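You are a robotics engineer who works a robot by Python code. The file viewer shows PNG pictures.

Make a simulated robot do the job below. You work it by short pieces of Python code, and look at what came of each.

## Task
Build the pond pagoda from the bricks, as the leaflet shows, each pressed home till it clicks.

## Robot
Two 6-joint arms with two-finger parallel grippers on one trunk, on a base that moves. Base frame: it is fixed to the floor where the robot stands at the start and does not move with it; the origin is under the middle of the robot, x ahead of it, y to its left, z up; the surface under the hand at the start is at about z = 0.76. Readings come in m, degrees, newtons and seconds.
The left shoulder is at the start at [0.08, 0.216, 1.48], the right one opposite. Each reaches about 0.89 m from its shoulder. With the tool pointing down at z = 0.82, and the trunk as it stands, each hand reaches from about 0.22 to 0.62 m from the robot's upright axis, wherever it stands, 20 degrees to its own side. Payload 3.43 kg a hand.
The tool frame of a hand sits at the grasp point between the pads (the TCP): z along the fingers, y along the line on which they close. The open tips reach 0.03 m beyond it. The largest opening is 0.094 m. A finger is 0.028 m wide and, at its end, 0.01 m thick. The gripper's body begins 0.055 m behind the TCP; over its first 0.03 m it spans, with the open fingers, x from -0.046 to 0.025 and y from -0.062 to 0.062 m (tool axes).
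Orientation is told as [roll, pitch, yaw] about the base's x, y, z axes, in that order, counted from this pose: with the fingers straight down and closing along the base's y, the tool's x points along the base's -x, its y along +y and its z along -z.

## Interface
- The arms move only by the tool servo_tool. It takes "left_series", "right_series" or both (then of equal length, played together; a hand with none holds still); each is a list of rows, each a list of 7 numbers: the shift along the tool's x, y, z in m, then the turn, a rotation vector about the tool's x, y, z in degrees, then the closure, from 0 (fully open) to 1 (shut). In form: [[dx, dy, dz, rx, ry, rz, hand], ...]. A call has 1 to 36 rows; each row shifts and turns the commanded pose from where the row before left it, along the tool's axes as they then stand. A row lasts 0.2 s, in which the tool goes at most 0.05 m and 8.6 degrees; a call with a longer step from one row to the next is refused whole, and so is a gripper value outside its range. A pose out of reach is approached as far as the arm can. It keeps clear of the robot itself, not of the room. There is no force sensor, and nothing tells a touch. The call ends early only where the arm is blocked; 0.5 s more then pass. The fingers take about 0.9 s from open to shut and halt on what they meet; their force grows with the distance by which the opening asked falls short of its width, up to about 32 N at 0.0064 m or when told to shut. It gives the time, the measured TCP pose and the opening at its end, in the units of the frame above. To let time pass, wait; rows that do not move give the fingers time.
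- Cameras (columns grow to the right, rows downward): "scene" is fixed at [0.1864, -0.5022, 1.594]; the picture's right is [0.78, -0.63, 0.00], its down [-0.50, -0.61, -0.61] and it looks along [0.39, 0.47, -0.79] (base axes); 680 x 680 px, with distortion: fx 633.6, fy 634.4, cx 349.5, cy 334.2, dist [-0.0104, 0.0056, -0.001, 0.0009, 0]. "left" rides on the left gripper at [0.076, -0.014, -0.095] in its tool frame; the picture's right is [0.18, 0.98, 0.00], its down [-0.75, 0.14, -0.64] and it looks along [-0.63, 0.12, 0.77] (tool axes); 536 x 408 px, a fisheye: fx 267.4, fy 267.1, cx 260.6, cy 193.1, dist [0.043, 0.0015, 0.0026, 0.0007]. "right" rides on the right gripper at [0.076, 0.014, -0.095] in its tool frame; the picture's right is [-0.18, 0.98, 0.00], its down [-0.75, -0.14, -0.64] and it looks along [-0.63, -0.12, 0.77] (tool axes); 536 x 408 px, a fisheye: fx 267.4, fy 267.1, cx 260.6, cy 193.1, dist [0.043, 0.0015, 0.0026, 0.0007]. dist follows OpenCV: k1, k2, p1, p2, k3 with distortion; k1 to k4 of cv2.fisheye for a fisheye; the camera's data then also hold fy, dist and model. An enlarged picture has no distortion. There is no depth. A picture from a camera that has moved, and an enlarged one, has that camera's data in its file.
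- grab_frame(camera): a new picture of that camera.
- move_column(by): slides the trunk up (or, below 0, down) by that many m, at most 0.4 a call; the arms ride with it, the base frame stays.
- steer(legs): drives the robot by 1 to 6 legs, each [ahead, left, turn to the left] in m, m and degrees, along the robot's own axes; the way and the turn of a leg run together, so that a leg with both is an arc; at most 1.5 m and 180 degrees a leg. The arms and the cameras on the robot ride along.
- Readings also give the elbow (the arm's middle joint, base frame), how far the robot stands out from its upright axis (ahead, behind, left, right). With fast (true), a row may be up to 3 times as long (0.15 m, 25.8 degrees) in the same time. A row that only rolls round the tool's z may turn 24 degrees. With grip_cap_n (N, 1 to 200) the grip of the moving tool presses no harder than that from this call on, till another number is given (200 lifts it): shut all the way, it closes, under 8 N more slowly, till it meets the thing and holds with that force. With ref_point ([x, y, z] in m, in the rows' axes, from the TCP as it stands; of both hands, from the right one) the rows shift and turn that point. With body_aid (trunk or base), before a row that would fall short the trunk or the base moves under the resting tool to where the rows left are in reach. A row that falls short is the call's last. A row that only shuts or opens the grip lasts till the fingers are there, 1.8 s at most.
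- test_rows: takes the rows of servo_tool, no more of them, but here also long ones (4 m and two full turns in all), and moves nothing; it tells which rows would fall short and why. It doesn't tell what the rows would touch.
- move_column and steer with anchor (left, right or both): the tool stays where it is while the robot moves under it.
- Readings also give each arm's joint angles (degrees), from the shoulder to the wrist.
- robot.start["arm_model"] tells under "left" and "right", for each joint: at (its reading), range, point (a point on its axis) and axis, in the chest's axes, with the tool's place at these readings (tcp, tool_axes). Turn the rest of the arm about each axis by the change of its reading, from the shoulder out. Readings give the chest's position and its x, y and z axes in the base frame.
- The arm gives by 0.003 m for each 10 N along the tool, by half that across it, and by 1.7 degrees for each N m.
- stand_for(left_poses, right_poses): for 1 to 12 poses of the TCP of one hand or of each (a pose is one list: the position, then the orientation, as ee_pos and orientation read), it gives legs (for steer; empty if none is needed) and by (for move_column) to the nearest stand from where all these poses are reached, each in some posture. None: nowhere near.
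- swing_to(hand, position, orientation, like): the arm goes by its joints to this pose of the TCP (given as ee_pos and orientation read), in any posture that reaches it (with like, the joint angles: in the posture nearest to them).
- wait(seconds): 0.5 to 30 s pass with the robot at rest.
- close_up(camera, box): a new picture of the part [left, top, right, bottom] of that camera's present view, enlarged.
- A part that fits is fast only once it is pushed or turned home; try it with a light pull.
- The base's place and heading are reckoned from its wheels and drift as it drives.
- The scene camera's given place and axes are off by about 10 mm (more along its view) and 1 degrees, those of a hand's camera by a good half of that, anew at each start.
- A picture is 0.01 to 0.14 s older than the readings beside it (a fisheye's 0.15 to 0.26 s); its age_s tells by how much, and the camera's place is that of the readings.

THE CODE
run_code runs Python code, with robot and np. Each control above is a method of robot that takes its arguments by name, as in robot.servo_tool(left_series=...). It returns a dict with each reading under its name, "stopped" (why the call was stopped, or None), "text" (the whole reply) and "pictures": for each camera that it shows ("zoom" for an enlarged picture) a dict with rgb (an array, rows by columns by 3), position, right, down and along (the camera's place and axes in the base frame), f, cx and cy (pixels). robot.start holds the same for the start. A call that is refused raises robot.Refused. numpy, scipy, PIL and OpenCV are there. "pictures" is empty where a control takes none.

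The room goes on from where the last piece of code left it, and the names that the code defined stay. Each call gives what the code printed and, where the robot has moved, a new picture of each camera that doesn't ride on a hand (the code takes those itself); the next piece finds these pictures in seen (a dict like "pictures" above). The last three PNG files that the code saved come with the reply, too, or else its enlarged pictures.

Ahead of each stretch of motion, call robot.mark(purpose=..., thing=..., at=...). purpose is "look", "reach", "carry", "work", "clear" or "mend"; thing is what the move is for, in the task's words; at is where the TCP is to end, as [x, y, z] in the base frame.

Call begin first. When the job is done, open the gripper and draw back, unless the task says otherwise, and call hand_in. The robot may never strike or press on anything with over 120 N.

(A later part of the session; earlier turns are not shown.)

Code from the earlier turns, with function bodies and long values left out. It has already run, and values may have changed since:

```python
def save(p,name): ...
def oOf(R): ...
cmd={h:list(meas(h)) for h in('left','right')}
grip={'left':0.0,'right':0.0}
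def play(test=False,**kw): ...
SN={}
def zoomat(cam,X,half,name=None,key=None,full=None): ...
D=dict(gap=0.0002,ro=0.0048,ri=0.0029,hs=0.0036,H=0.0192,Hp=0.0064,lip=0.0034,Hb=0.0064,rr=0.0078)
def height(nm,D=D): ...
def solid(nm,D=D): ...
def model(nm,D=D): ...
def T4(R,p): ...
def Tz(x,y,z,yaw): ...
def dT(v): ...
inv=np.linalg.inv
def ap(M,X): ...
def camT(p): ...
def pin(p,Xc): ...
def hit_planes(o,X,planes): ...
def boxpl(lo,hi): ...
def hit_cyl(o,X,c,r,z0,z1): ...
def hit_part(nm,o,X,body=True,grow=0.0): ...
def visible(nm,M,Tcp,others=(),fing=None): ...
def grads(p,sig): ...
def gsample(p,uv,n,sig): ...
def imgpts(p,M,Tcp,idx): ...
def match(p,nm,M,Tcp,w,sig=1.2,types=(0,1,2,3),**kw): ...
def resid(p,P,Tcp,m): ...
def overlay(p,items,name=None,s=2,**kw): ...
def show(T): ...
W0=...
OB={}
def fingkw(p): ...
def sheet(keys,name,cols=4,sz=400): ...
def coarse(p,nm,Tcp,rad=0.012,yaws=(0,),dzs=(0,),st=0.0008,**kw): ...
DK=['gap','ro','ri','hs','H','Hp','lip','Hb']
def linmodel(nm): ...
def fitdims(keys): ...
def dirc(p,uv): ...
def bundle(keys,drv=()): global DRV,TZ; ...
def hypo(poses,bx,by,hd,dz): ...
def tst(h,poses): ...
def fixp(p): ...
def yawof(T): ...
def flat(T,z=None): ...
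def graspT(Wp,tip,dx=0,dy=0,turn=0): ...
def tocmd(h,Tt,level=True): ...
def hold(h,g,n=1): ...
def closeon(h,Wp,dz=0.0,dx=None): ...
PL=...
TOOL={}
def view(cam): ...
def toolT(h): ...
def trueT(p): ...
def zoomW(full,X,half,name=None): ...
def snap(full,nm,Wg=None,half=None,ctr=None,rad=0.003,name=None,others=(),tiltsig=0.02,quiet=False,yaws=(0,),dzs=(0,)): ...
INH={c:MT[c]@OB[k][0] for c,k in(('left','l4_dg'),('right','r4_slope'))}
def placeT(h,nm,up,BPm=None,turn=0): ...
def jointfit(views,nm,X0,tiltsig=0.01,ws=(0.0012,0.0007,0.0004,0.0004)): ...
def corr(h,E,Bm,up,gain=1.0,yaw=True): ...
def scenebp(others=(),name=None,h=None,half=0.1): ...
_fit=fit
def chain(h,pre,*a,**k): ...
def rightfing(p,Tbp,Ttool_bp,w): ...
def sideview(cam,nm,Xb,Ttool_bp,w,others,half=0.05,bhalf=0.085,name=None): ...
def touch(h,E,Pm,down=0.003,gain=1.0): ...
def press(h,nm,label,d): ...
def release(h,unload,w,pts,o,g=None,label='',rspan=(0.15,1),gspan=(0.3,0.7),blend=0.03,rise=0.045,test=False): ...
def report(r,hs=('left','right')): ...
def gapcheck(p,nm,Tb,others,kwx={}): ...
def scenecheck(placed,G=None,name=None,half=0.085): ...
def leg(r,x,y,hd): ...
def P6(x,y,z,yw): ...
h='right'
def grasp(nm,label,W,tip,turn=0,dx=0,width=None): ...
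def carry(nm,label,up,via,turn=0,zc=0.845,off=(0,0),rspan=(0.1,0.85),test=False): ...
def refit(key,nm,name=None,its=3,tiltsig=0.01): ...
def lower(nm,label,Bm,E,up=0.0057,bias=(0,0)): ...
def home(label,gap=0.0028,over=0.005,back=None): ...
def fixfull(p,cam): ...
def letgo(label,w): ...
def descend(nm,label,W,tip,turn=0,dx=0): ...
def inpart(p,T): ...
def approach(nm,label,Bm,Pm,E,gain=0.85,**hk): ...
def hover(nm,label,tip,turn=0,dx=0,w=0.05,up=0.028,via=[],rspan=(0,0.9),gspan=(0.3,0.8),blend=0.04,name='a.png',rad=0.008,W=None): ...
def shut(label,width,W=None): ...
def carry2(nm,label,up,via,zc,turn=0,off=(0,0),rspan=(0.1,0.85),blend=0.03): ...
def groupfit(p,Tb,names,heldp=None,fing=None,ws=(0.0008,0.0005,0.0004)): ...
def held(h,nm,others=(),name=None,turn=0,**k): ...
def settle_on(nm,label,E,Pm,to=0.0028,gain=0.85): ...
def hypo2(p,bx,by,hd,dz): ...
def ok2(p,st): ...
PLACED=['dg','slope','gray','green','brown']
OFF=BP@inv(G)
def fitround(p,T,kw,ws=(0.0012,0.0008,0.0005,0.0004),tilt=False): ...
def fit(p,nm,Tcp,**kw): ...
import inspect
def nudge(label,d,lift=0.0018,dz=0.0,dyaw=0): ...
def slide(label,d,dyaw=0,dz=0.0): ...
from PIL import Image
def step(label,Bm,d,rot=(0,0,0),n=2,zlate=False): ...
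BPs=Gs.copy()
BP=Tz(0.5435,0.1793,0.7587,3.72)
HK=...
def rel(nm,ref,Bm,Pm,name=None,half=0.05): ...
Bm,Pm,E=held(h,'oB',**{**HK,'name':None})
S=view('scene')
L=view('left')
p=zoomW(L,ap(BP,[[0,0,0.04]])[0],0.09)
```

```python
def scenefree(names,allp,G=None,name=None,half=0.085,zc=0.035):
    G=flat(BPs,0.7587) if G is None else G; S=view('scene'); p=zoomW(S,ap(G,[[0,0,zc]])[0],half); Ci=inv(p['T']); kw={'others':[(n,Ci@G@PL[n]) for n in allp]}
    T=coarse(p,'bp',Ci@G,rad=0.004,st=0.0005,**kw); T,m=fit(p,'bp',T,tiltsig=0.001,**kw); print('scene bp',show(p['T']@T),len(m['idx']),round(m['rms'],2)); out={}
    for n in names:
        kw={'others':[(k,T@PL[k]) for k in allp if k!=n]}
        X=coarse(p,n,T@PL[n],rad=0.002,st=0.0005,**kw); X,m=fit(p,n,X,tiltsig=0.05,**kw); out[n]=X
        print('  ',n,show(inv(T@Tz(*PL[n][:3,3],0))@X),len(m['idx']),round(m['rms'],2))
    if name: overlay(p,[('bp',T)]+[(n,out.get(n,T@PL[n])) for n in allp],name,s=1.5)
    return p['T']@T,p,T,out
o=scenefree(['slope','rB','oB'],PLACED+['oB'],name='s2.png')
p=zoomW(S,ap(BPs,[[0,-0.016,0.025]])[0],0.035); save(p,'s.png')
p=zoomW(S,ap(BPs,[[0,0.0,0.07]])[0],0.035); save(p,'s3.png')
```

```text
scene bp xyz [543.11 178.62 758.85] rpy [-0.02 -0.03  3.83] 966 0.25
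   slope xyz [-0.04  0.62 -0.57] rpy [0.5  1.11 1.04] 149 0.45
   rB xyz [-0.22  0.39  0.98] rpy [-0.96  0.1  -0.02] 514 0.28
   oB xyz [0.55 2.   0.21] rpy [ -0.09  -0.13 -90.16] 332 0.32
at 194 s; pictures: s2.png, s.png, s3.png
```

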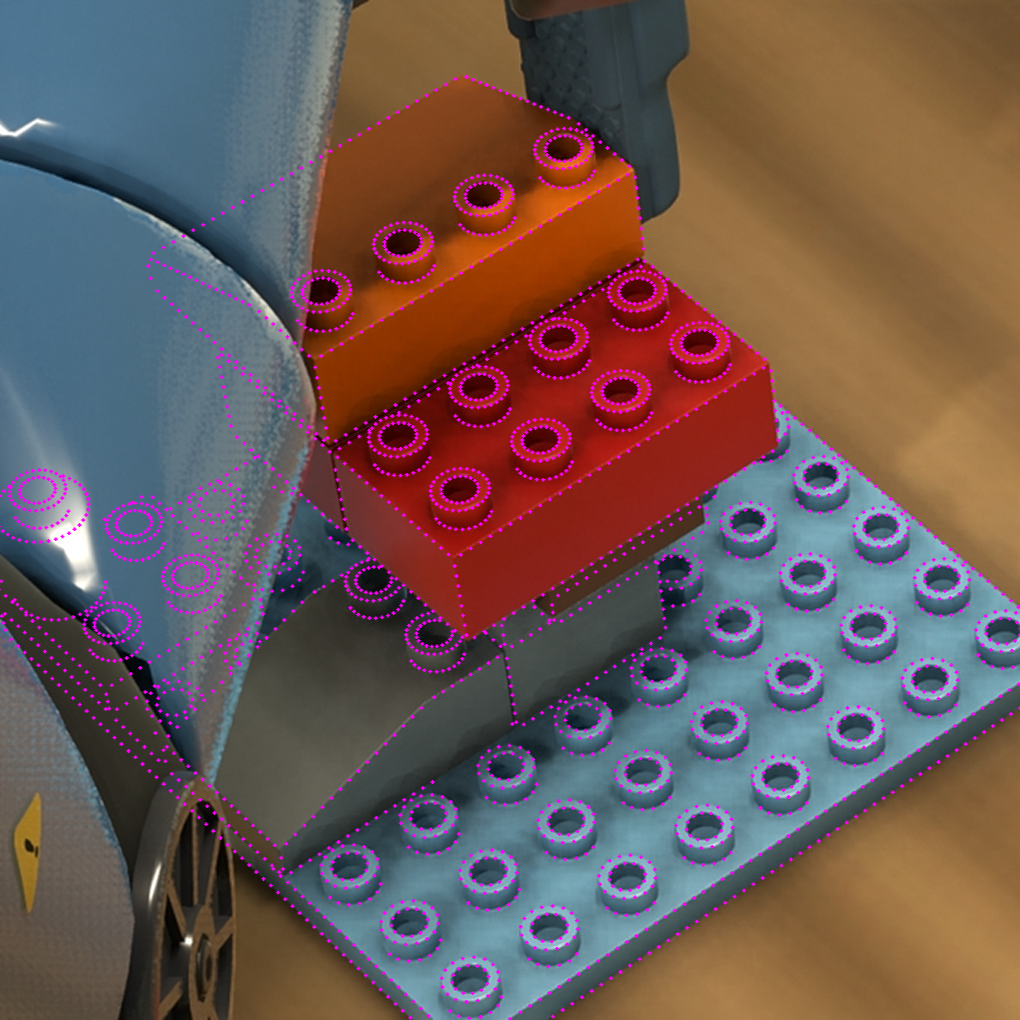

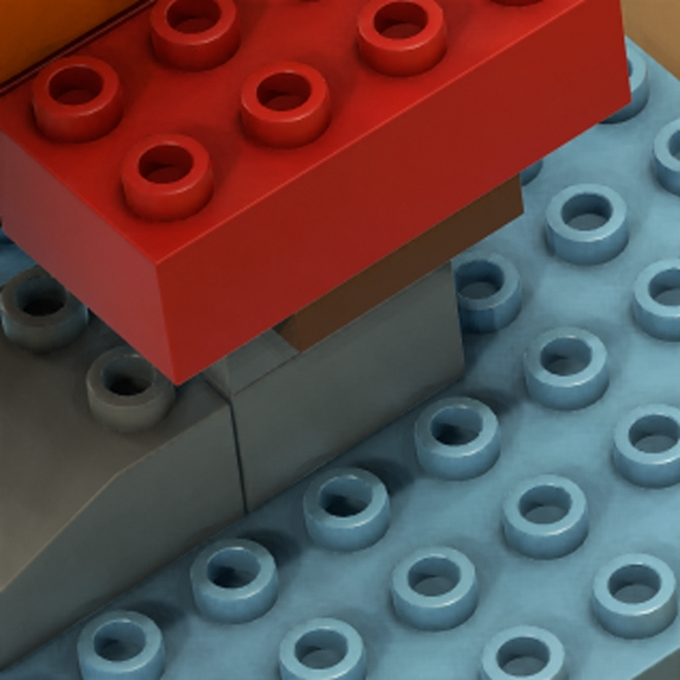

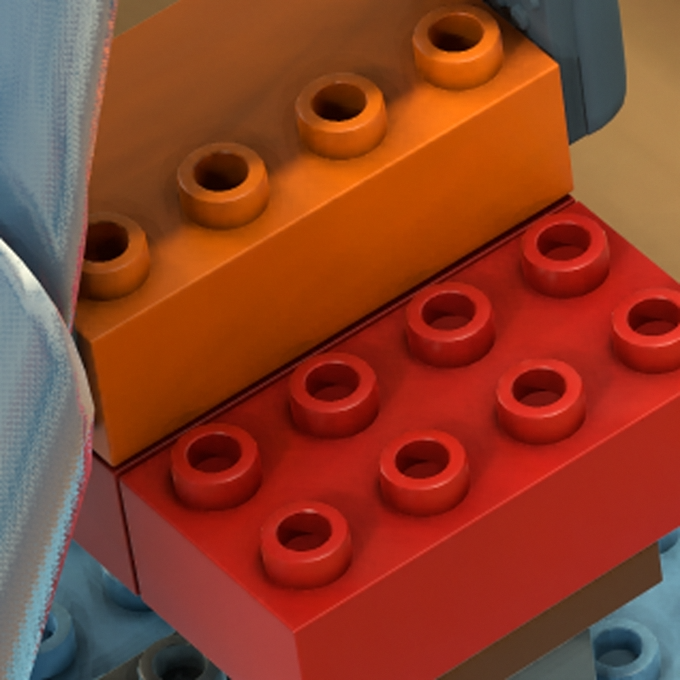

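```python
def home2(label,down,back,lat=(0,0),latend=(0,0),dwell=1):
    """press 'down' with a sideways aim 'lat' (baseplate axes), dwell, and come back up by 'back'"""
    p0,R=cmd[h]; B=BP[:3,:3]; l=B@[*lat,0]; le=B@[*latend,0]; ps=[]
    for s in [0.3,0.65,0.9,1]+[1]*dwell: ps.append((p0+l*s+[0,0,-down*s],R,grip[h]))
    for s in (0.5,1): ps.append((p0+l*(1-s)+le*s+[0,0,-down+back*s],R,grip[h]))
    robot.mark(purpose='work',thing=label,at=[float(x) for x in ps[-1][0]]); r=play(right=ps); return not r['stopped']
ok=home2('orange slope',0.011,0.011,lat=(-0.0004,-0.0017),latend=(0,-0.0002))
Bm,Pm,E=held(h,'oB',**{**HK,'name':None}); Er=rel('oB','rB',Bm,Pm,name='r.png')
o=scenefree(['rB','oB'],PLACED+['oB']); S=view('scene'); p=zoomW(S,ap(BPs,[[0,0.0,0.05]])[0],0.05); save(p,'s3.png')
```

```text
right t 195.6 pos [0.5427 0.1955 0.8642] ori [0.0, 0.0, 93.5] w 0.063 err mm [-0.1 -0.1 -2.2] cmd yaw 93.72 q [-27.7, 22.3, 0.0, 77.7, 0.1, -100.1, -45.7] chest [0.0656, 0.0066, 1.3723] [0.0003, 0.0004] 0.136
t 196.2 w 0.063 read-cmd [ 0.3 -1.5 -2.9] [-0.02  0.21 93.61]
in hand xyz [  8.11   0.   -35.12] rpy [ -0.07  -0.22 179.93] n 316 rms 0.37
r146_bp xyz [544.06 178.12 761.13] rpy [-0.01 -0.17  3.71] | vs expected xyz [ 0.64 -2.71 -0.47] rpy [-0.01 -0.17 -0.01] n 851 rms 0.3
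oB vs seat xyz [-1.58  0.14 -0.27] rpy [-0.17 -0.28 -0.17]
  group {'bp': (811, 0.33), 'slope': (44, 0.39), 'green': (24, 1.07), 'rA': (20, 1.48), 'rB': (367, 1.0)}
  => oB vs seat xyz [-1.84  0.06 -0.41] rpy [-0.12 -0.51 -0.17] | bp xyz [544.08 178.14 761.16] rpy [ 0.23 -0.12  3.71]
rB in bp xyz [-0.04  1.05  0.31] rpy [-1.64  0.08 -0.08] 529 0.34
  => oB vs rB xyz [-0.25  0.02  0.43] rpy [-0.05  1.12 -0.09]
scene bp xyz [542.92 177.99 759.02] rpy [-0.04 -0.02  3.81] 974 0.25
   rB xyz [0.12 0.9  0.36] rpy [-1.12  0.01 -0.1 ] 511 0.28
   oB xyz [ 0.73  2.35 -1.07] rpy [ -0.19  -0.12 -90.18] 284 0.33
at 196 s; pictures: scene, r.png, s3.png
```

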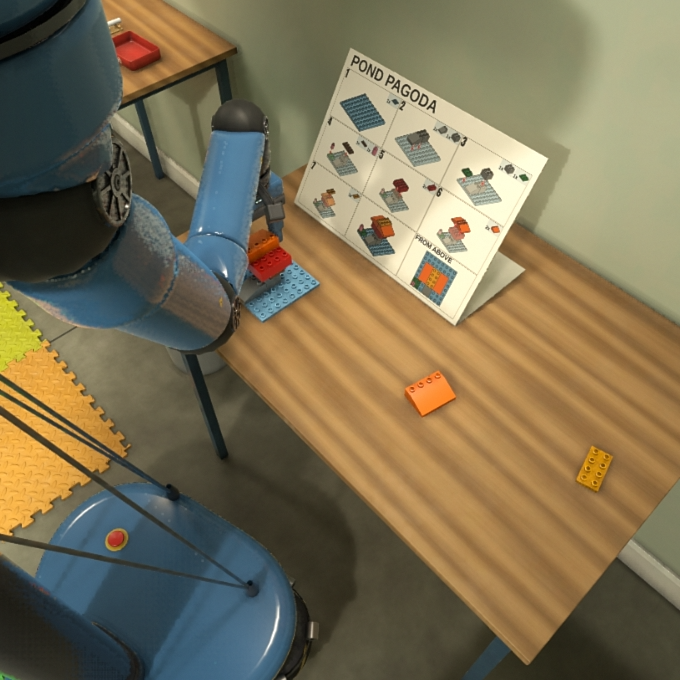

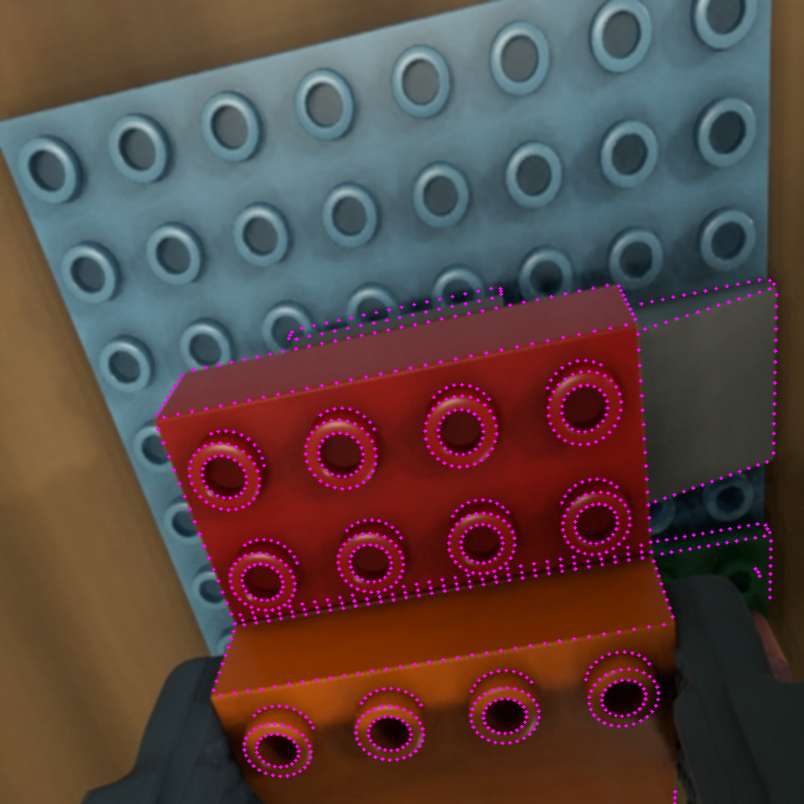

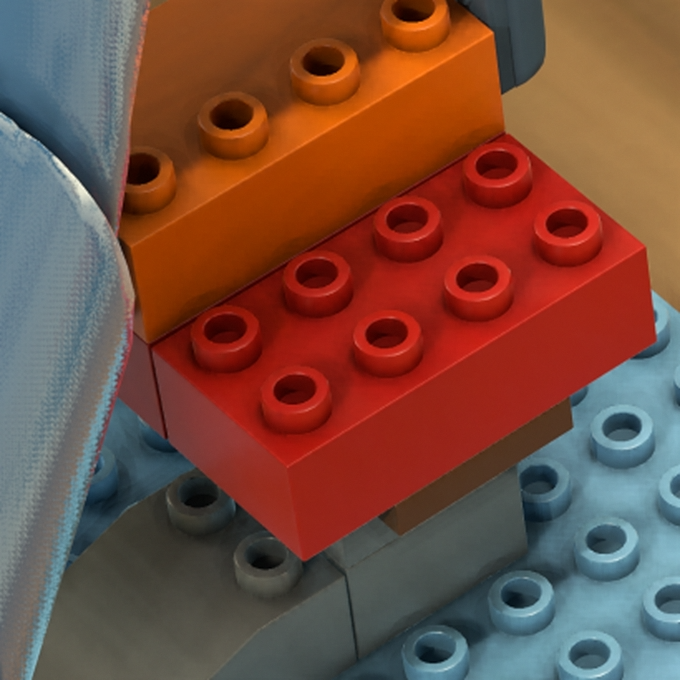

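```python
ok=home2('orange slope',0.014,0.014,lat=(-0.0002,-0.0028),latend=(0,-0.0008))
print(ok)
Bm,Pm,E=held(h,'oB',**{**HK,'name':None}); Er=rel('oB','rB',Bm,Pm,name='r.png')
o=scenefree(['rB','oB'],PLACED+['oB']); S=view('scene'); p=zoomW(S,ap(BPs,[[0,0.0,0.05]])[0],0.05); save(p,'s3.png')
```

```text
right t 197.9 pos [0.5432 0.1957 0.8651] ori [0.2, 0.1, 93.6] w 0.063 err mm [ 0.3  0.9 -1.3] cmd yaw 93.72 q [-27.6, 22.3, 0.0, 77.7, 0.1, -100.2, -45.9] chest [0.0655, 0.0064, 1.3722] [0.0002, 0.0002] 0.136
True
t 198.5 w 0.063 read-cmd [ 1.1 -1.7 -2.9] [ 0.18  0.14 93.7 ]
in hand xyz [  8.15   0.02 -35.11] rpy [ -0.09  -0.17 179.97] n 318 rms 0.36
r149_bp xyz [543.81 178.22 761.36] rpy [ 0.11 -0.06  3.84] | vs expected xyz [ 1.27 -2.86 -0.2 ] rpy [ 0.11 -0.06  0.12] n 858 rms 0.29
oB vs seat xyz [-0.84  0.17 -0.55] rpy [-0.25 -0.33 -0.21]
  group {'bp': (820, 0.33), 'slope': (44, 0.45), 'green': (22, 0.81), 'brown': (6, 0.25), 'rA': (32, 1.99), 'rB': (473, 0.45)}
  => oB vs seat xyz [-0.33  0.11 -0.01] rpy [-0.21  0.15 -0.21] | bp xyz [543.82 178.15 761.02] rpy [-0.37 -0.01  3.84]
rB in bp xyz [-0.03  0.07  0.07] rpy [-0.16  0.11 -0.09] 530 0.35
  => oB vs rB xyz [-0.21  0.04  0.04] rpy [-0.1   0.31 -0.12]
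scene bp xyz [544.06 177.5  758.94] rpy [-0.03 -0.03  3.91] 969 0.26
   rB xyz [-0.05  0.    0.34] rpy [-0.48  0.01 -0.17] 543 0.29
   oB xyz [ 1.19  2.18 -1.95] rpy [ -0.19  -0.05 -90.26] 282 0.35
at 199 s; pictures: scene, r.png, s3.png
```

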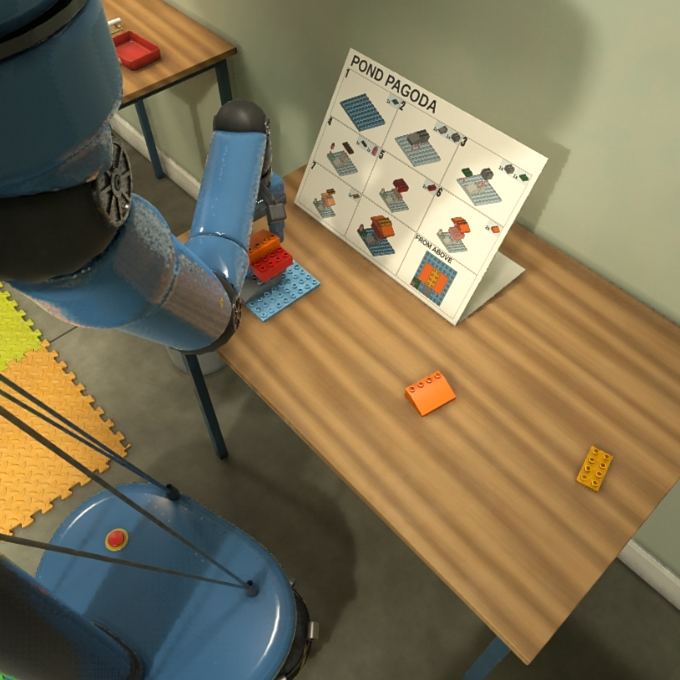

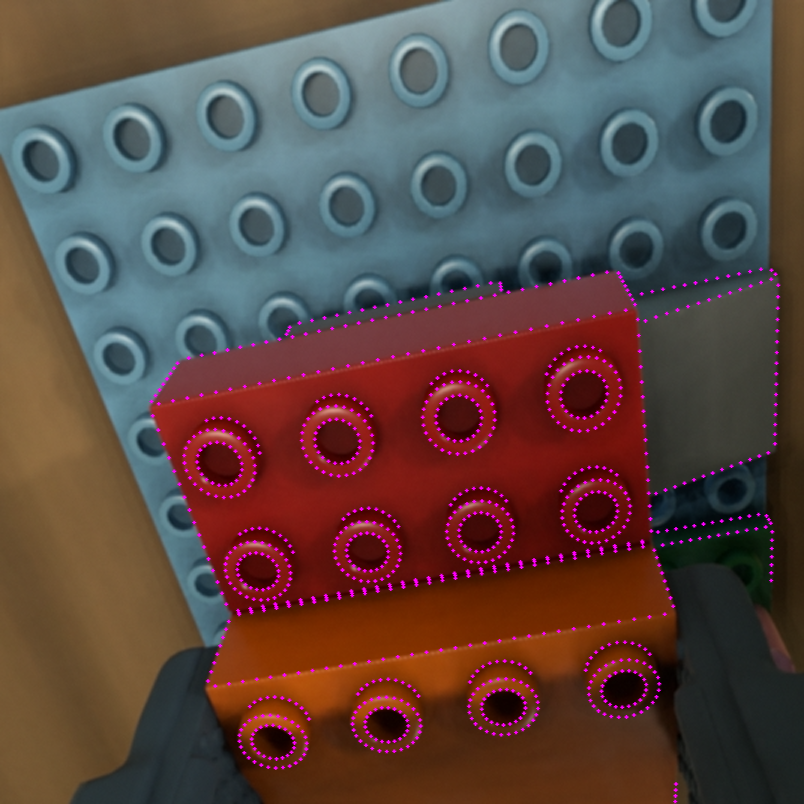

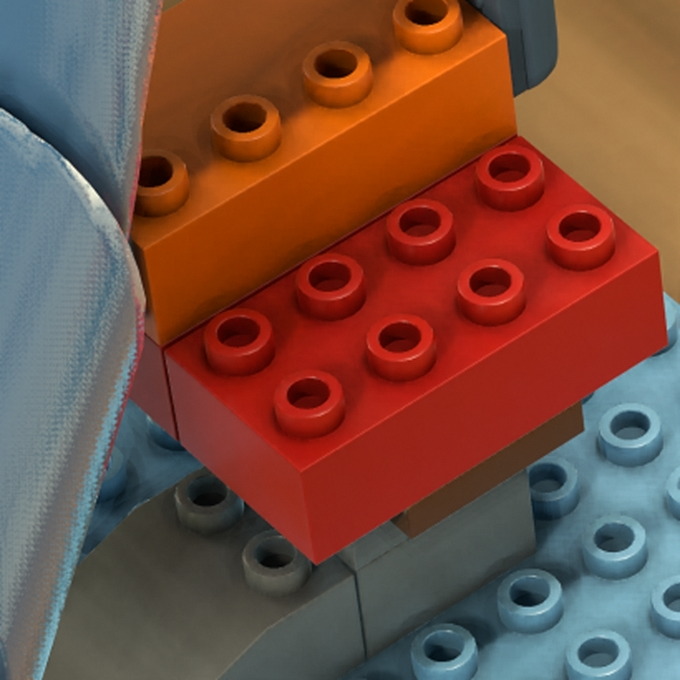

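```python
ok=letgo('orange slope',0.086)
print(ok)
if ok:
    PLACED.append('oB'); BPs=o[0].copy()
    p0=cmd[h][0].copy()
    W=hover('oA','second orange slope',0.0055,turn=0,dx=0.008,w=0.086,up=0.028,via=[[p0[0],p0[1],0.906],[0.585,-0.06,0.885]],rspan=(0.15,0.9),gspan=(0.3,0.8),blend=0.025)
    print(show(W)); print(show(OFF@W0['oA']))
    Gs=scenecheck(PLACED,G=flat(BPs,0.7587),name='s.png')
```

```text
right t 199.5 pos [0.5422 0.1937 0.8639] ori [0.2, 0.2, 93.6] w 0.0857 err mm [-0.7 -1.1 -2.5] cmd yaw 93.72 q [-27.6, 22.2, 0.0, 77.7, 0.0, -100.1, -45.9] chest [0.0654, 0.0063, 1.3727] [0.0002, 0.0002] 0.136
True
right t 202.4 pos [ 0.608  -0.16    0.8179] ori [0.1, -0.1, 83.5] w 0.0857 err mm [ 2.   1.8 -4.1] cmd yaw 83.27 q [19.2, 6.0, 0.0, 92.0, 0.2, -98.0, -82.6] chest [0.0654, 0.0062, 1.3727] [0.0002, 0.0001] 0.136
read-cmd [ 2.   0.4 -3.7] [-0.07 -0.19 83.55]
r151_oA xyz [ 603.47 -171.7   762.95] rpy [ 0.06  0.77 83.06] | vs expected xyz [-2.14  1.35  4.4 ] rpy [ 0.06  0.77 -0.21] n 333 rms 0.32
xyz [ 603.47 -171.7   762.95] rpy [ 0.06  0.77 83.06]
xyz [ 605.06 -169.73  758.54] rpy [ 0.    0.   83.27]
scene bp xyz [543.72 177.16 758.88] rpy [ 0.03 -0.01  3.91] 1083 0.24
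  dg gap 0.06 mm tilt [-0.2  -0.02] n 21 rms 0.29
  slope gap 0.12 mm tilt [0.3  0.04] n 173 rms 0.53
gray not seen
  green gap 0.10 mm tilt [-0.13 -0.24] n 226 rms 0.34
  brown gap 0.52 mm tilt [-0.08  0.39] n 23 rms 0.21
  pink gap 0.22 mm tilt [ 0.53 -0.23] n 73 rms 0.21
  rA gap 0.12 mm tilt [0.07 0.24] n 24 rms 0.16
  rB gap 0.17 mm tilt [-0.85 -0.02] n 547 rms 0.31
  oB gap 0.33 mm tilt [ 0.01 -0.16] n 369 rms 0.65
at 203 s; pictures: scene, a.png, s.png
```

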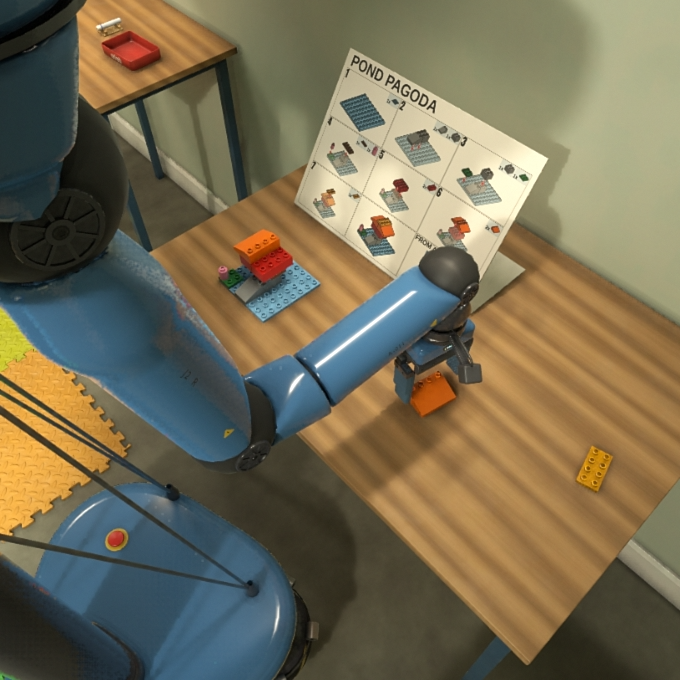

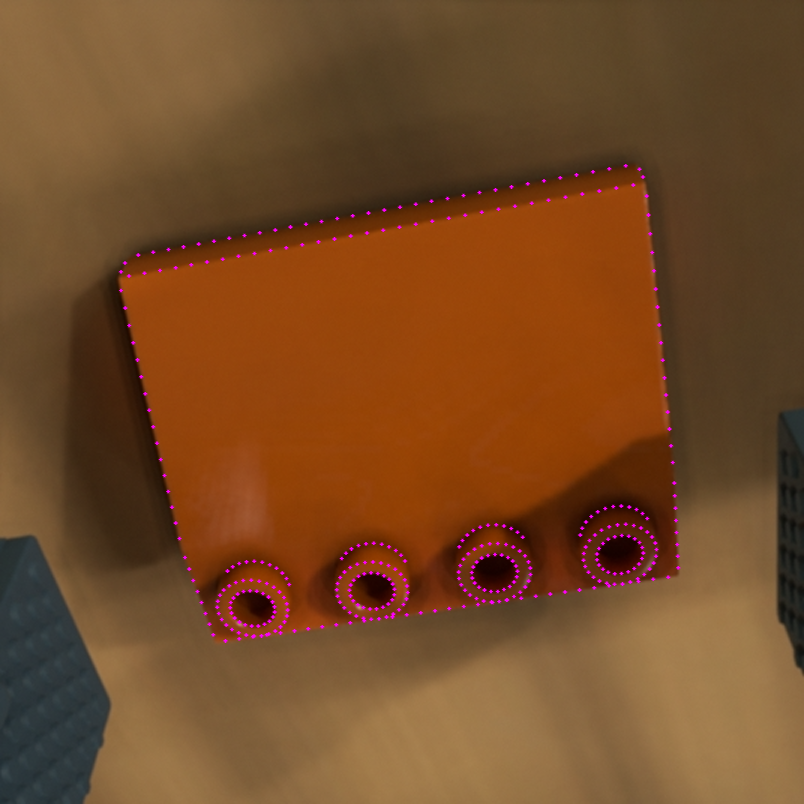

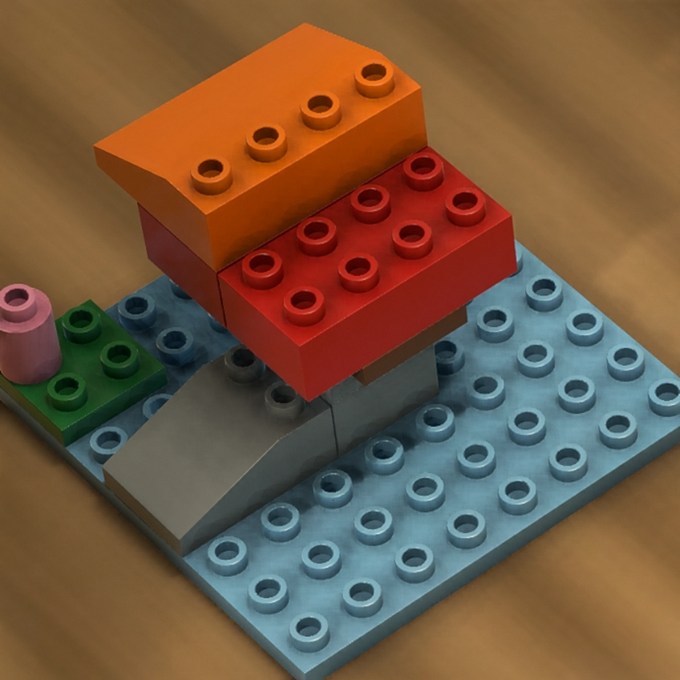

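```python
print(D)
key=[k for k in SN if k.endswith('_oA')][-1]; print(key)
p=SN[key]; T,m=OB[key]
z=robot.close_up(camera='right',box=[int(x) for x in (200,90,330,220)])['pictures']['zoom']; Image.fromarray(z['rgb']).save('z.png')
```

```text
{'gap': np.float64(0.0004780916684453048), 'ro': np.float64(0.004601746517021836), 'ri': np.float64(0.0029265690325914772), 'hs': np.float64(0.004206977930582949), 'H': np.float64(0.018886068035009727), 'Hp': np.float64(0.005965612024574847), 'lip': np.float64(0.006630600571439113), 'Hb': np.float64(0.005980436023251905), 'rr': np.float64(0.007718268072095912)}
r151_oA
at 203 s; pictures: z.png
```

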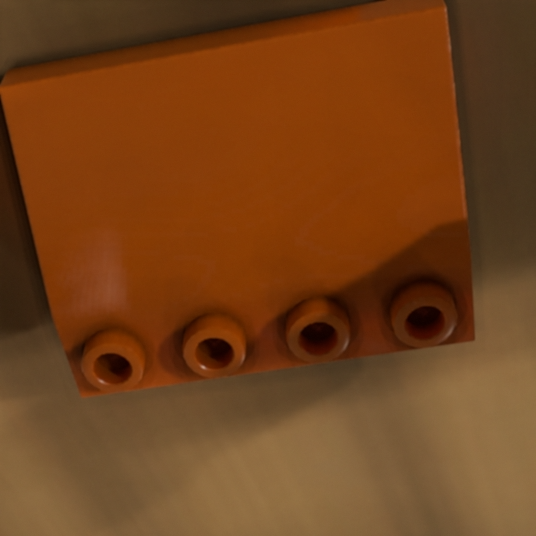

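```python
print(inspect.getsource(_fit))
lip0=D['lip']; keyB=[k for k in SN if k.endswith('_oB')][0]
for lip in (0.0054,0.0058,0.0061,0.0064,0.00663,0.007,0.0074):
    D['lip']=lip; s='%.2f'%(lip*1000)
    for k,nm in ((key,'oA'),(keyB,'oB')):
        p=SN[k]; T,m=fit(p,nm,OB[k][0],tiltsig=0.03,**p['kw']); s+=' | %s n %d rms %.2f'%(show(p['T']@T),len(m['idx']),m['rms'])
    print(s)
D['lip']=lip0
```

```text
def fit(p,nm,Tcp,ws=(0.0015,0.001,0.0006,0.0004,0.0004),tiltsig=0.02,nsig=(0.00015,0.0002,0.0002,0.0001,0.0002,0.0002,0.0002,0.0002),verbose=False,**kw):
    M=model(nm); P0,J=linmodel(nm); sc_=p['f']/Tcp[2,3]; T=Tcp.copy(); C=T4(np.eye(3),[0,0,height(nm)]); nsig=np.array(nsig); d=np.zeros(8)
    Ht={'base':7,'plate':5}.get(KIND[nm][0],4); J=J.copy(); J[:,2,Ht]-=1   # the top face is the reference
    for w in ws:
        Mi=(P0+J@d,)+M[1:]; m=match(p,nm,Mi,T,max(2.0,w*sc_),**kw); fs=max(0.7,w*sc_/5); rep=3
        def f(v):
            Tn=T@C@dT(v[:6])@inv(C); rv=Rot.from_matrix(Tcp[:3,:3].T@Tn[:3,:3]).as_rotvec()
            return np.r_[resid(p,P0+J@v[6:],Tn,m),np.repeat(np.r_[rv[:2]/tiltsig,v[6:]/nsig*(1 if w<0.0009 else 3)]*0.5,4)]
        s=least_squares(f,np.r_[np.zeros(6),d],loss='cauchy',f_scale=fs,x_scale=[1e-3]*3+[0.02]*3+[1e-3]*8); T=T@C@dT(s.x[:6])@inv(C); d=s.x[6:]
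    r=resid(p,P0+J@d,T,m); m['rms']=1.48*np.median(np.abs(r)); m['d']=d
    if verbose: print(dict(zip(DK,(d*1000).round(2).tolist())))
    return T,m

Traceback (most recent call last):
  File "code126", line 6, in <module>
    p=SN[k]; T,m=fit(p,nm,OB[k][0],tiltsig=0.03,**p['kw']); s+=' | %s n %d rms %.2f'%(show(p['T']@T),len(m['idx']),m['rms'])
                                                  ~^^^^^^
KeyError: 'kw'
at 203 s; pictures: none, as the robot has not moved
```

```python
D['lip']=lip0; print(DK)
for k,nm in ((key,'oA'),('r132_oB','oB')):
    p=SN[k]; T,m=fit(p,nm,OB[k][0],tiltsig=0.03,verbose=True,**p['kw']); print(show(p['T']@T),len(m['idx']),m['rms'])
    T,m=fit(p,nm,OB[k][0],tiltsig=0.03,verbose=True,nsig=(0.00015,0.0002,0.0002,0.000005,0.0002,0.0002,0.002,0.0002),**p['kw']); print(show(p['T']@T),len(m['idx']),m['rms'])
    T,m=fit(p,nm,inv(p['T'])@flat(p['T']@OB[k][0]),tiltsig=0.0001,verbose=True,nsig=(0.00015,0.0002,0.0002,0.000005,0.0002,0.0002,0.002,0.0002),**p['kw']); print(show(p['T']@T),len(m['idx']),m['rms'])
```

```text
['gap', 'ro', 'ri', 'hs', 'H', 'Hp', 'lip', 'Hb']
{'gap': -0.04, 'ro': 0.1, 'ri': -0.03, 'hs': -0.0, 'H': -0.25, 'Hp': -0.0, 'lip': -0.25, 'Hb': 0.0}
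xyz [ 603.46 -171.74  762.96] rpy [ 0.1   0.93 83.08] 335 0.3132712935957388
{'gap': -0.05, 'ro': 0.1, 'ri': -0.03, 'hs': -0.0, 'H': -0.32, 'Hp': 0.0, 'lip': -0.38, 'Hb': 0.0}
xyz [ 603.45 -171.77  762.99] rpy [ 0.12  1.05 83.1 ] 335 0.2975565839660422
{'gap': 0.02, 'ro': 0.07, 'ri': -0.06, 'hs': 0.0, 'H': -0.12, 'Hp': 0.0, 'lip': 0.01, 'Hb': 0.0}
xyz [ 603.48 -171.57  762.93] rpy [ 0.    0.   83.05] 337 0.46176954234371054
{'gap': -0.08, 'ro': 0.05, 'ri': -0.03, 'hs': 0.0, 'H': -0.12, 'Hp': 0.0, 'lip': -0.19, 'Hb': 0.0}
xyz [ 501.33 -297.21  763.13] rpy [  -0.16    0.36 -170.83] 347 0.36041435509185227
{'gap': -0.1, 'ro': 0.04, 'ri': -0.03, 'hs': 0.0, 'H': -0.06, 'Hp': 0.0, 'lip': -0.3, 'Hb': 0.0}
xyz [ 501.38 -297.2   763.17] rpy [  -0.16    0.5  -170.83] 347 0.3741335055811163
{'gap': -0.08, 'ro': 0.05, 'ri': -0.02, 'hs': 0.0, 'H': -0.38, 'Hp': 0.0, 'lip': -0.09, 'Hb': 0.0}
xyz [ 501.22 -297.27  763.  ] rpy [  -0.      0.   -170.87] 346 0.42699468001286645
at 203 s; pictures: none, as the robot has not moved
```

```python
BPs=Gs.copy(); BP=Tz(0.5441,0.1780,0.7602,3.85)
W2=W.copy(); W2[2,3]=0.7622; W2[1,3]+=0.0005; W2[0,3]+=0.0005
ok=grasp('oA','second orange slope',W2,0.0055,turn=0,dx=0.0075,width=0.063)
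if ok:
    p0=cmd[h][0].copy()
    ok=carry2('oA','second orange slope',0.0095,via=[[p0[0]-0.006,p0[1]+0.03,0.878],[0.558,0.07,0.895]],zc=0.895,turn=0,off=(0,-0.003),rspan=(0.1,0.85),blend=0.025)
    print(ok, oOf(cmd[h][1]))
    if ok:
        HK=dict(others=PLACED,name='h',ctr=(0,-0.015,0.045),half=0.095)
        Bm,Pm,E=held(h,'oA',**HK); Er=rel('oA','oB',Bm,Pm,name='r.png')
```

```text
right t 204.9 pos [ 0.6066 -0.1628  0.7948] ori [0.0, -0.1, 83.1] w 0.0629 err mm [ 1.7  1.  -2.9] cmd yaw 82.78 q [19.5, 5.7, 0.0, 88.0, 0.1, -93.7, -82.4] chest [0.0653, 0.0062, 1.3727] [0.0001, 0.0001] 0.136
width 0.0629
right t 207.8 pos [0.5449 0.158  0.873 ] ori [0.2, -0.1, 94.0] w 0.0629 err mm [-0.5 -0.5 -2.6] cmd yaw 93.85 q [-24.3, 18.2, 0.0, 85.2, 0.2, -103.5, -49.4] chest [0.0653, 0.0057, 1.3727] [0.0001, -0.0003] 0.136
True [ 0.    0.   93.85]
t 208.4 w 0.0629 read-cmd [ 0.7 -0.8 -3.9] [ 0.16 -0.08 93.93]
in hand xyz [ -7.09   0.05 -35.12] rpy [ 0.35  0.05 -0.11] n 290 rms 0.39
r153_bp xyz [544.4  177.35 761.97] rpy [-0.19 -0.12  3.73] | vs expected xyz [ 0.9  -1.55 -2.16] rpy [-0.19 -0.12 -0.12] n 728 rms 0.22
oA vs seat xyz [-2.14  0.17  8.02] rpy [ 0.62 -0.23  0.09]
  group {'bp': (728, 0.32), 'slope': (24, 0.36), 'oB': (235, 0.57)}
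  => oA vs seat xyz [-2.43  0.37  7.82] rpy [ 0.46 -0.55  0.07] | bp xyz [544.38 177.21 762.02] rpy [-0.51  0.04  3.75]
oB in bp xyz [-0.11  0.04  0.22] rpy [ 0.08  0.24 -0.33] 263 0.39
  => oA vs oB xyz [-2.51  0.11  7.81] rpy [ 0.55 -0.3   0.4 ]
at 208 s; pictures: scene, h1.png, h2.png, r.png
```

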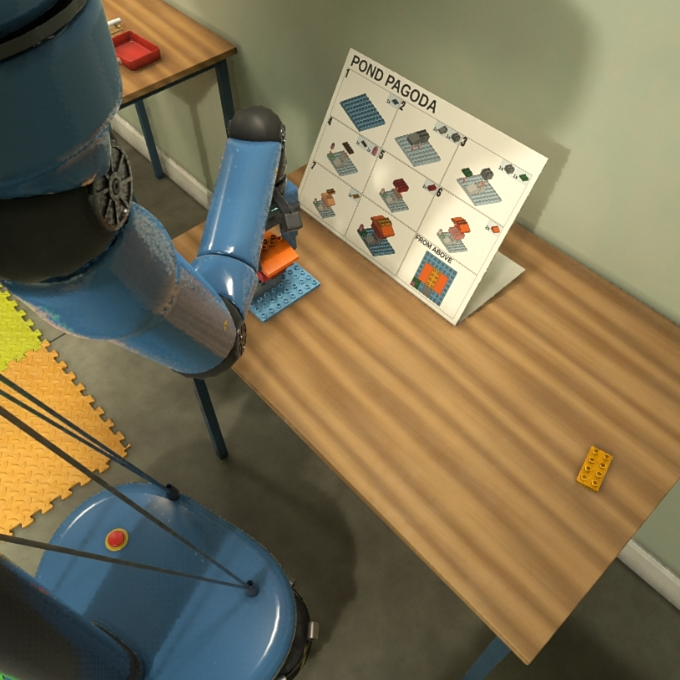

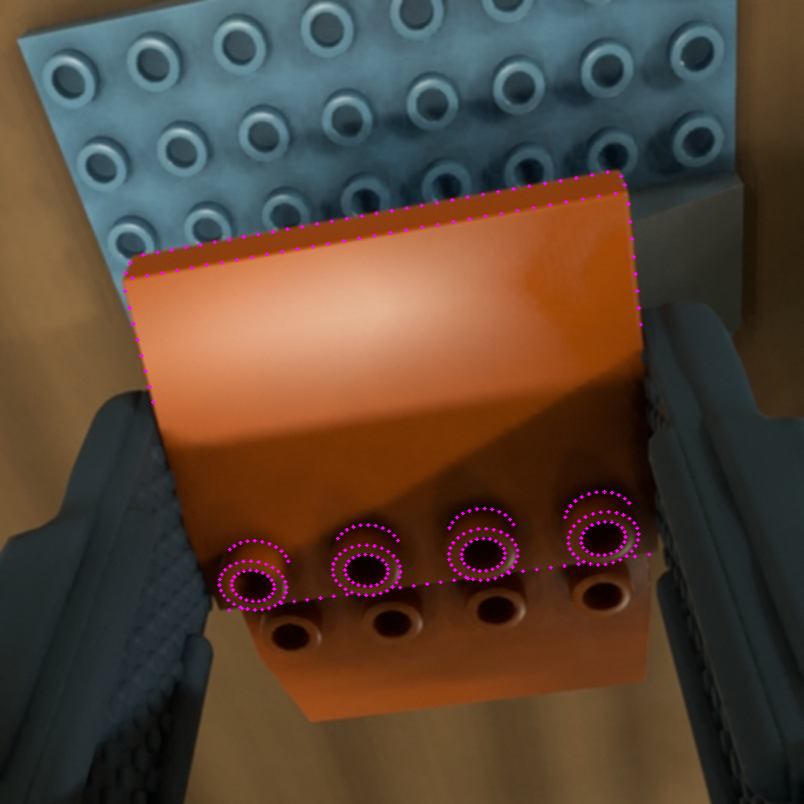

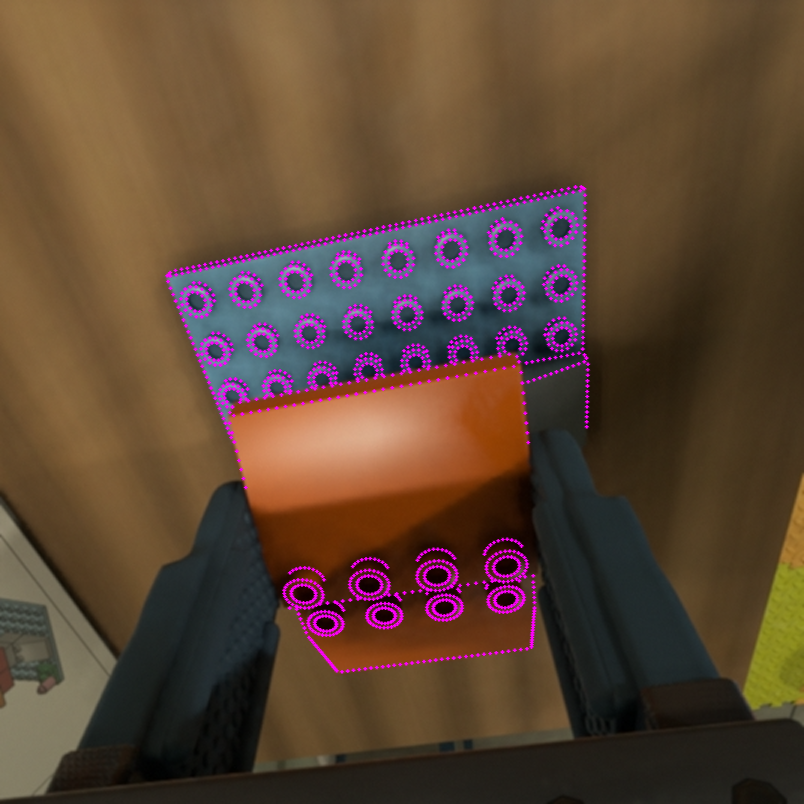

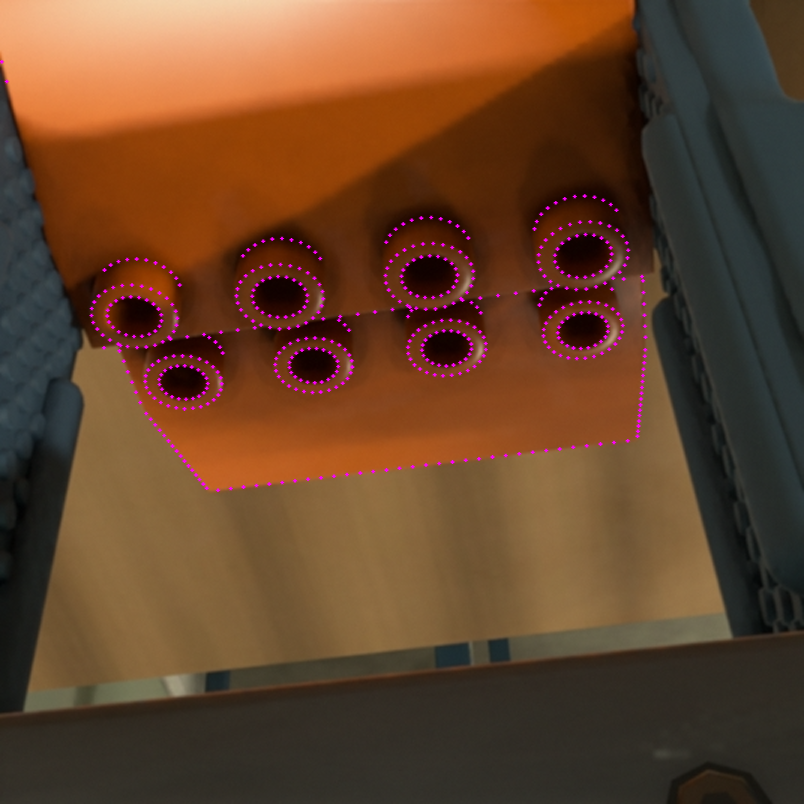

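```python
INH[h]=inv(TOOL[h])@Bm; HK['fixed']=True
step('second orange slope',Bm,(0.0023,-0.0002,-0.0022),rot=(-0.3,0.1,-0.15),n=3)
Bm,Pm,E=held(h,'oA',**{**HK,'name':None}); Er=rel('oA','oB',Bm,Pm,name='r.png')
```

```text
right t 209.1 pos [0.5452 0.1597 0.8715] ori [-0.5, -0.1, 93.9] w 0.0629 err mm [-0.1 -1.2 -1.9] cmd yaw 93.7 q [-24.7, 18.0, 0.0, 85.3, -0.3, -102.9, -49.2] chest [0.0654, 0.0063, 1.3727] [0.0001, 0.0002] 0.136
t 209.7 w 0.0629 read-cmd [ 0.5 -1.3 -3.8] [-0.49 -0.06 94.03]
in hand xyz [ -7.11   0.08 -35.12] rpy [ 0.43  0.03 -0.05] n 290 rms 0.39
r156_bp xyz [544.51 178.29 761.38] rpy [-0.24 -0.09  3.82] | vs expected xyz [ 0.8  -1.02 -2.6 ] rpy [-0.24 -0.09 -0.03] n 739 rms 0.2
oA vs seat xyz [-0.77 -0.02  6.38] rpy [-0.05 -0.25  0.1 ]
  group {'bp': (738, 0.31), 'slope': (24, 0.38), 'oB': (227, 0.55)}
  => oA vs seat xyz [-0.96  0.15  6.17] rpy [-0.2  -0.49  0.09] | bp xyz [544.48 178.16 761.49] rpy [-0.47  0.05  3.84]
oB in bp xyz [-0.47  0.11 -0.24] rpy [ 0.08  0.19 -0.29] 260 0.38
  => oA vs oB xyz [-1.41  0.    6.57] rpy [-0.12 -0.29  0.37]
at 210 s; pictures: scene, r.png
```

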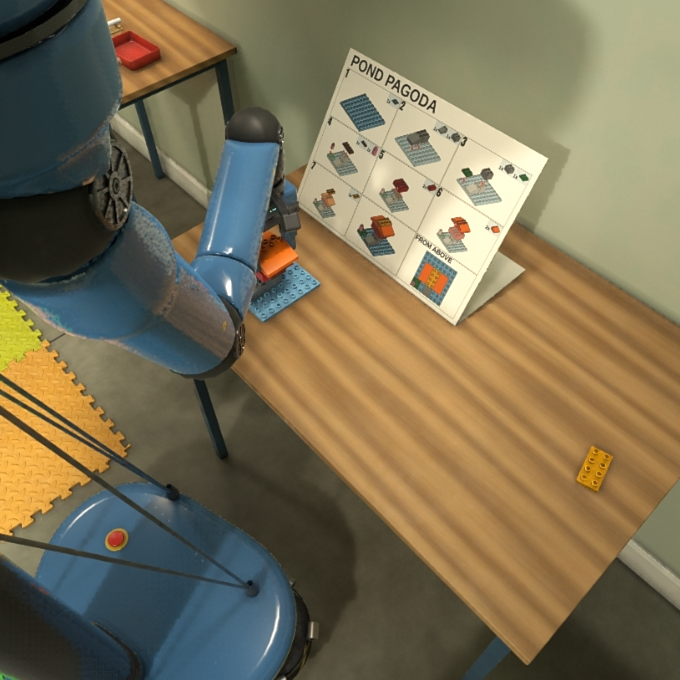

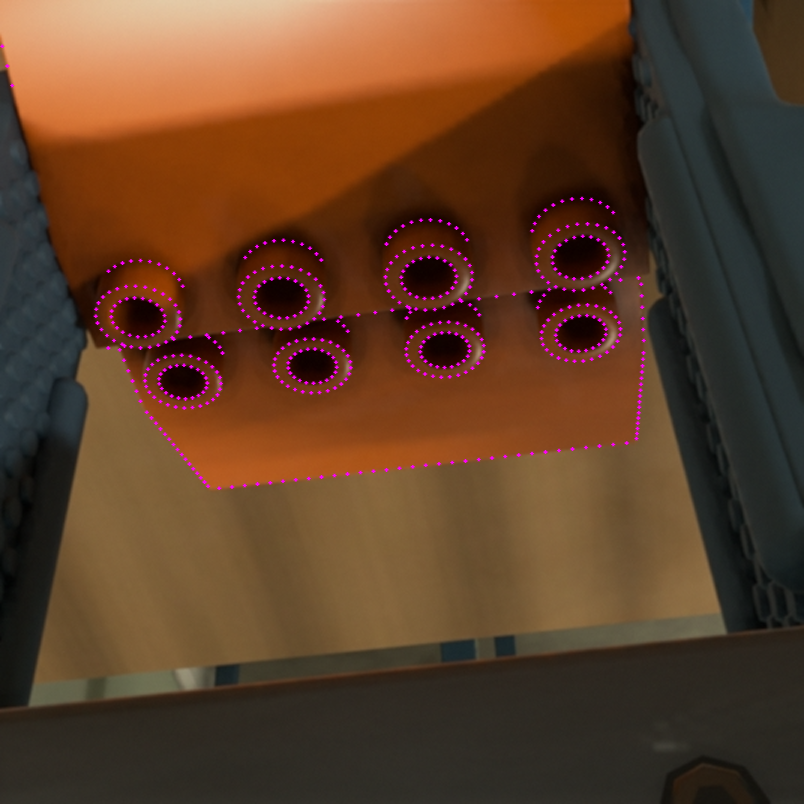

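```python
step('second orange slope',Bm,(0.00085,-0.0001,-0.0012),rot=(0.05,0,-0.05),n=2)
Bm,Pm,E=held(h,'oA',**{**HK,'name':None}); Er=rel('oA','oB',Bm,Pm,name='r.png')
```

```text
right t 210.5 pos [0.5448 0.1609 0.8697] ori [-0.5, -0.1, 93.9] w 0.0629 err mm [-0.6 -0.9 -2.5] cmd yaw 93.65 q [-24.8, 18.0, 0.0, 85.0, -0.3, -102.6, -49.1] chest [0.0654, 0.0063, 1.3727] [0.0002, 0.0001] 0.136
t 211.1 w 0.0629 read-cmd [-0.7 -0.5 -1.7] [-0.49 -0.06 93.96]
in hand xyz [ -7.11   0.08 -35.13] rpy [ 0.43  0.02 -0.04] n 290 rms 0.39
r159_bp xyz [544.77 178.19 760.95] rpy [-0.23 -0.02  3.77] | vs expected xyz [-0.09 -0.32 -0.94] rpy [-0.23 -0.02 -0.08] n 756 rms 0.2
oA vs seat xyz [0.21 0.18 5.62] rpy [-0.12 -0.24  0.09]
  group {'bp': (759, 0.3), 'slope': (23, 0.31), 'oB': (233, 0.55)}
  => oA vs seat xyz [-0.05  0.29  5.46] rpy [-0.22 -0.54  0.09] | bp xyz [544.76 178.06 760.99] rpy [-0.52  0.07  3.77]
oB in bp xyz [-0.32  0.08 -0.05] rpy [ 0.08  0.22 -0.32] 262 0.4
  => oA vs oB xyz [-0.36  0.09  5.7 ] rpy [-0.14 -0.32  0.41]
at 211 s; pictures: scene, r.png
```

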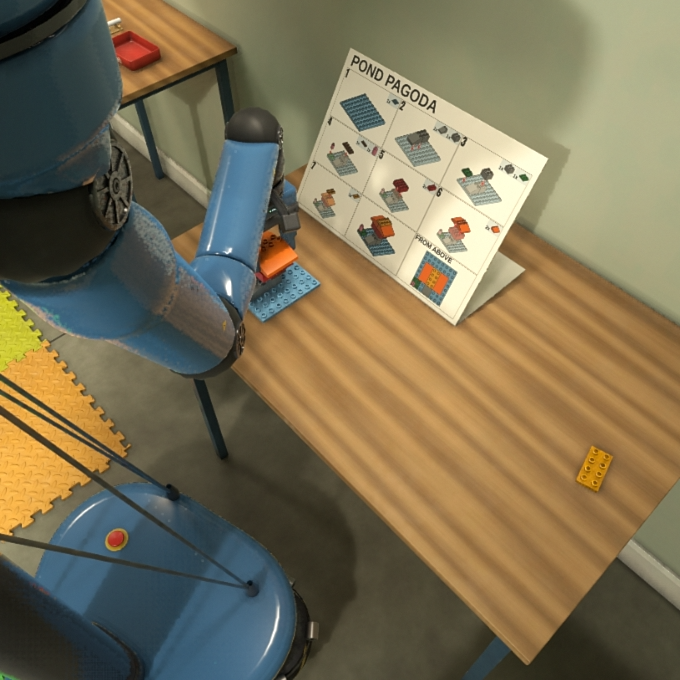

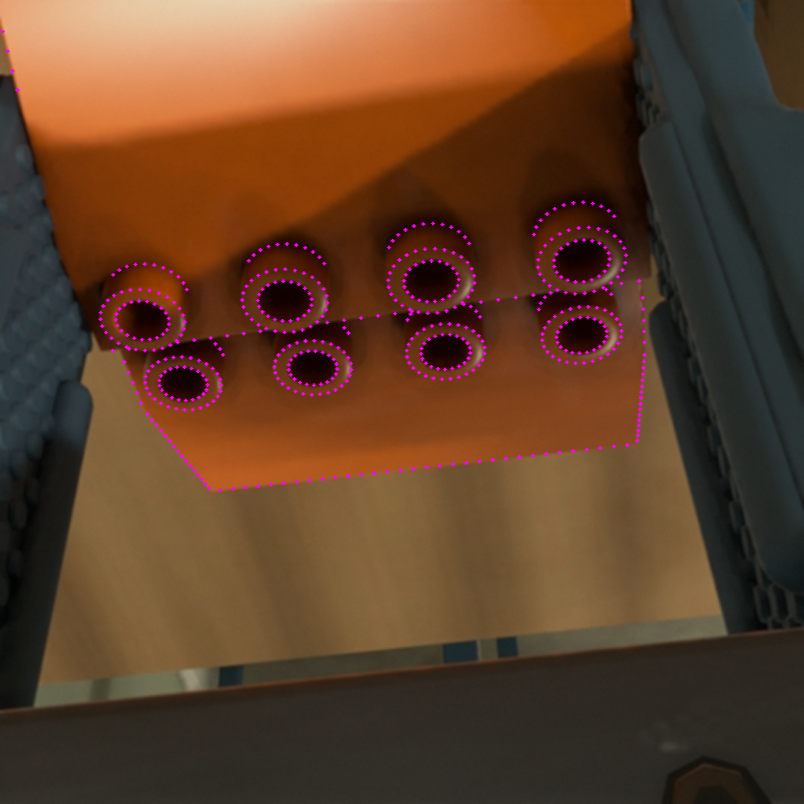

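```python
step('second orange slope',Bm,(0.00022,-0.00022,-0.0028),rot=(0,0,-0.08),n=3)
Bm,Pm,E=held(h,'oA',**{**HK,'name':None}); Er=rel('oA','oB',Bm,Pm,name='r.png')
```

```text
right t 211.7 pos [0.5457 0.1613 0.869 ] ori [-0.4, -0.1, 93.6] w 0.0629 err mm [ 0.1 -0.7 -0.4] cmd yaw 93.57 q [-24.7, 18.1, 0.0, 84.5, -0.2, -102.3, -48.8] chest [0.0651, 0.0061, 1.3728] [-0.0001, 0.0] 0.136
t 212.3 w 0.0629 read-cmd [ 1.6 -3.  -2.3] [-0.44 -0.07 93.67]
in hand xyz [ -7.13   0.07 -35.11] rpy [ 0.4   0.08 -0.06] n 290 rms 0.39
r162_bp xyz [544.68 178.24 759.96] rpy [-0.28 -0.02  4.05] | vs expected xyz [ 1.96 -2.9  -2.53] rpy [-0.28 -0.02  0.2 ] n 742 rms 0.21
oA vs seat xyz [0.31 0.06 3.79] rpy [-0.07 -0.31 -0.49]
  group {'bp': (739, 0.3), 'slope': (29, 0.52), 'oB': (226, 0.59)}
  => oA vs seat xyz [0.24 0.19 3.59] rpy [-0.19 -0.43 -0.51] | bp xyz [544.66 178.14 760.1 ] rpy [-0.41  0.1   4.07]
oB in bp xyz [-0.43  0.14 -0.16] rpy [ 0.06  0.18 -0.33] 257 0.37
  => oA vs oB xyz [-0.17  0.05  3.9 ] rpy [-0.13 -0.26 -0.18]
at 212 s; pictures: scene, r.png
```

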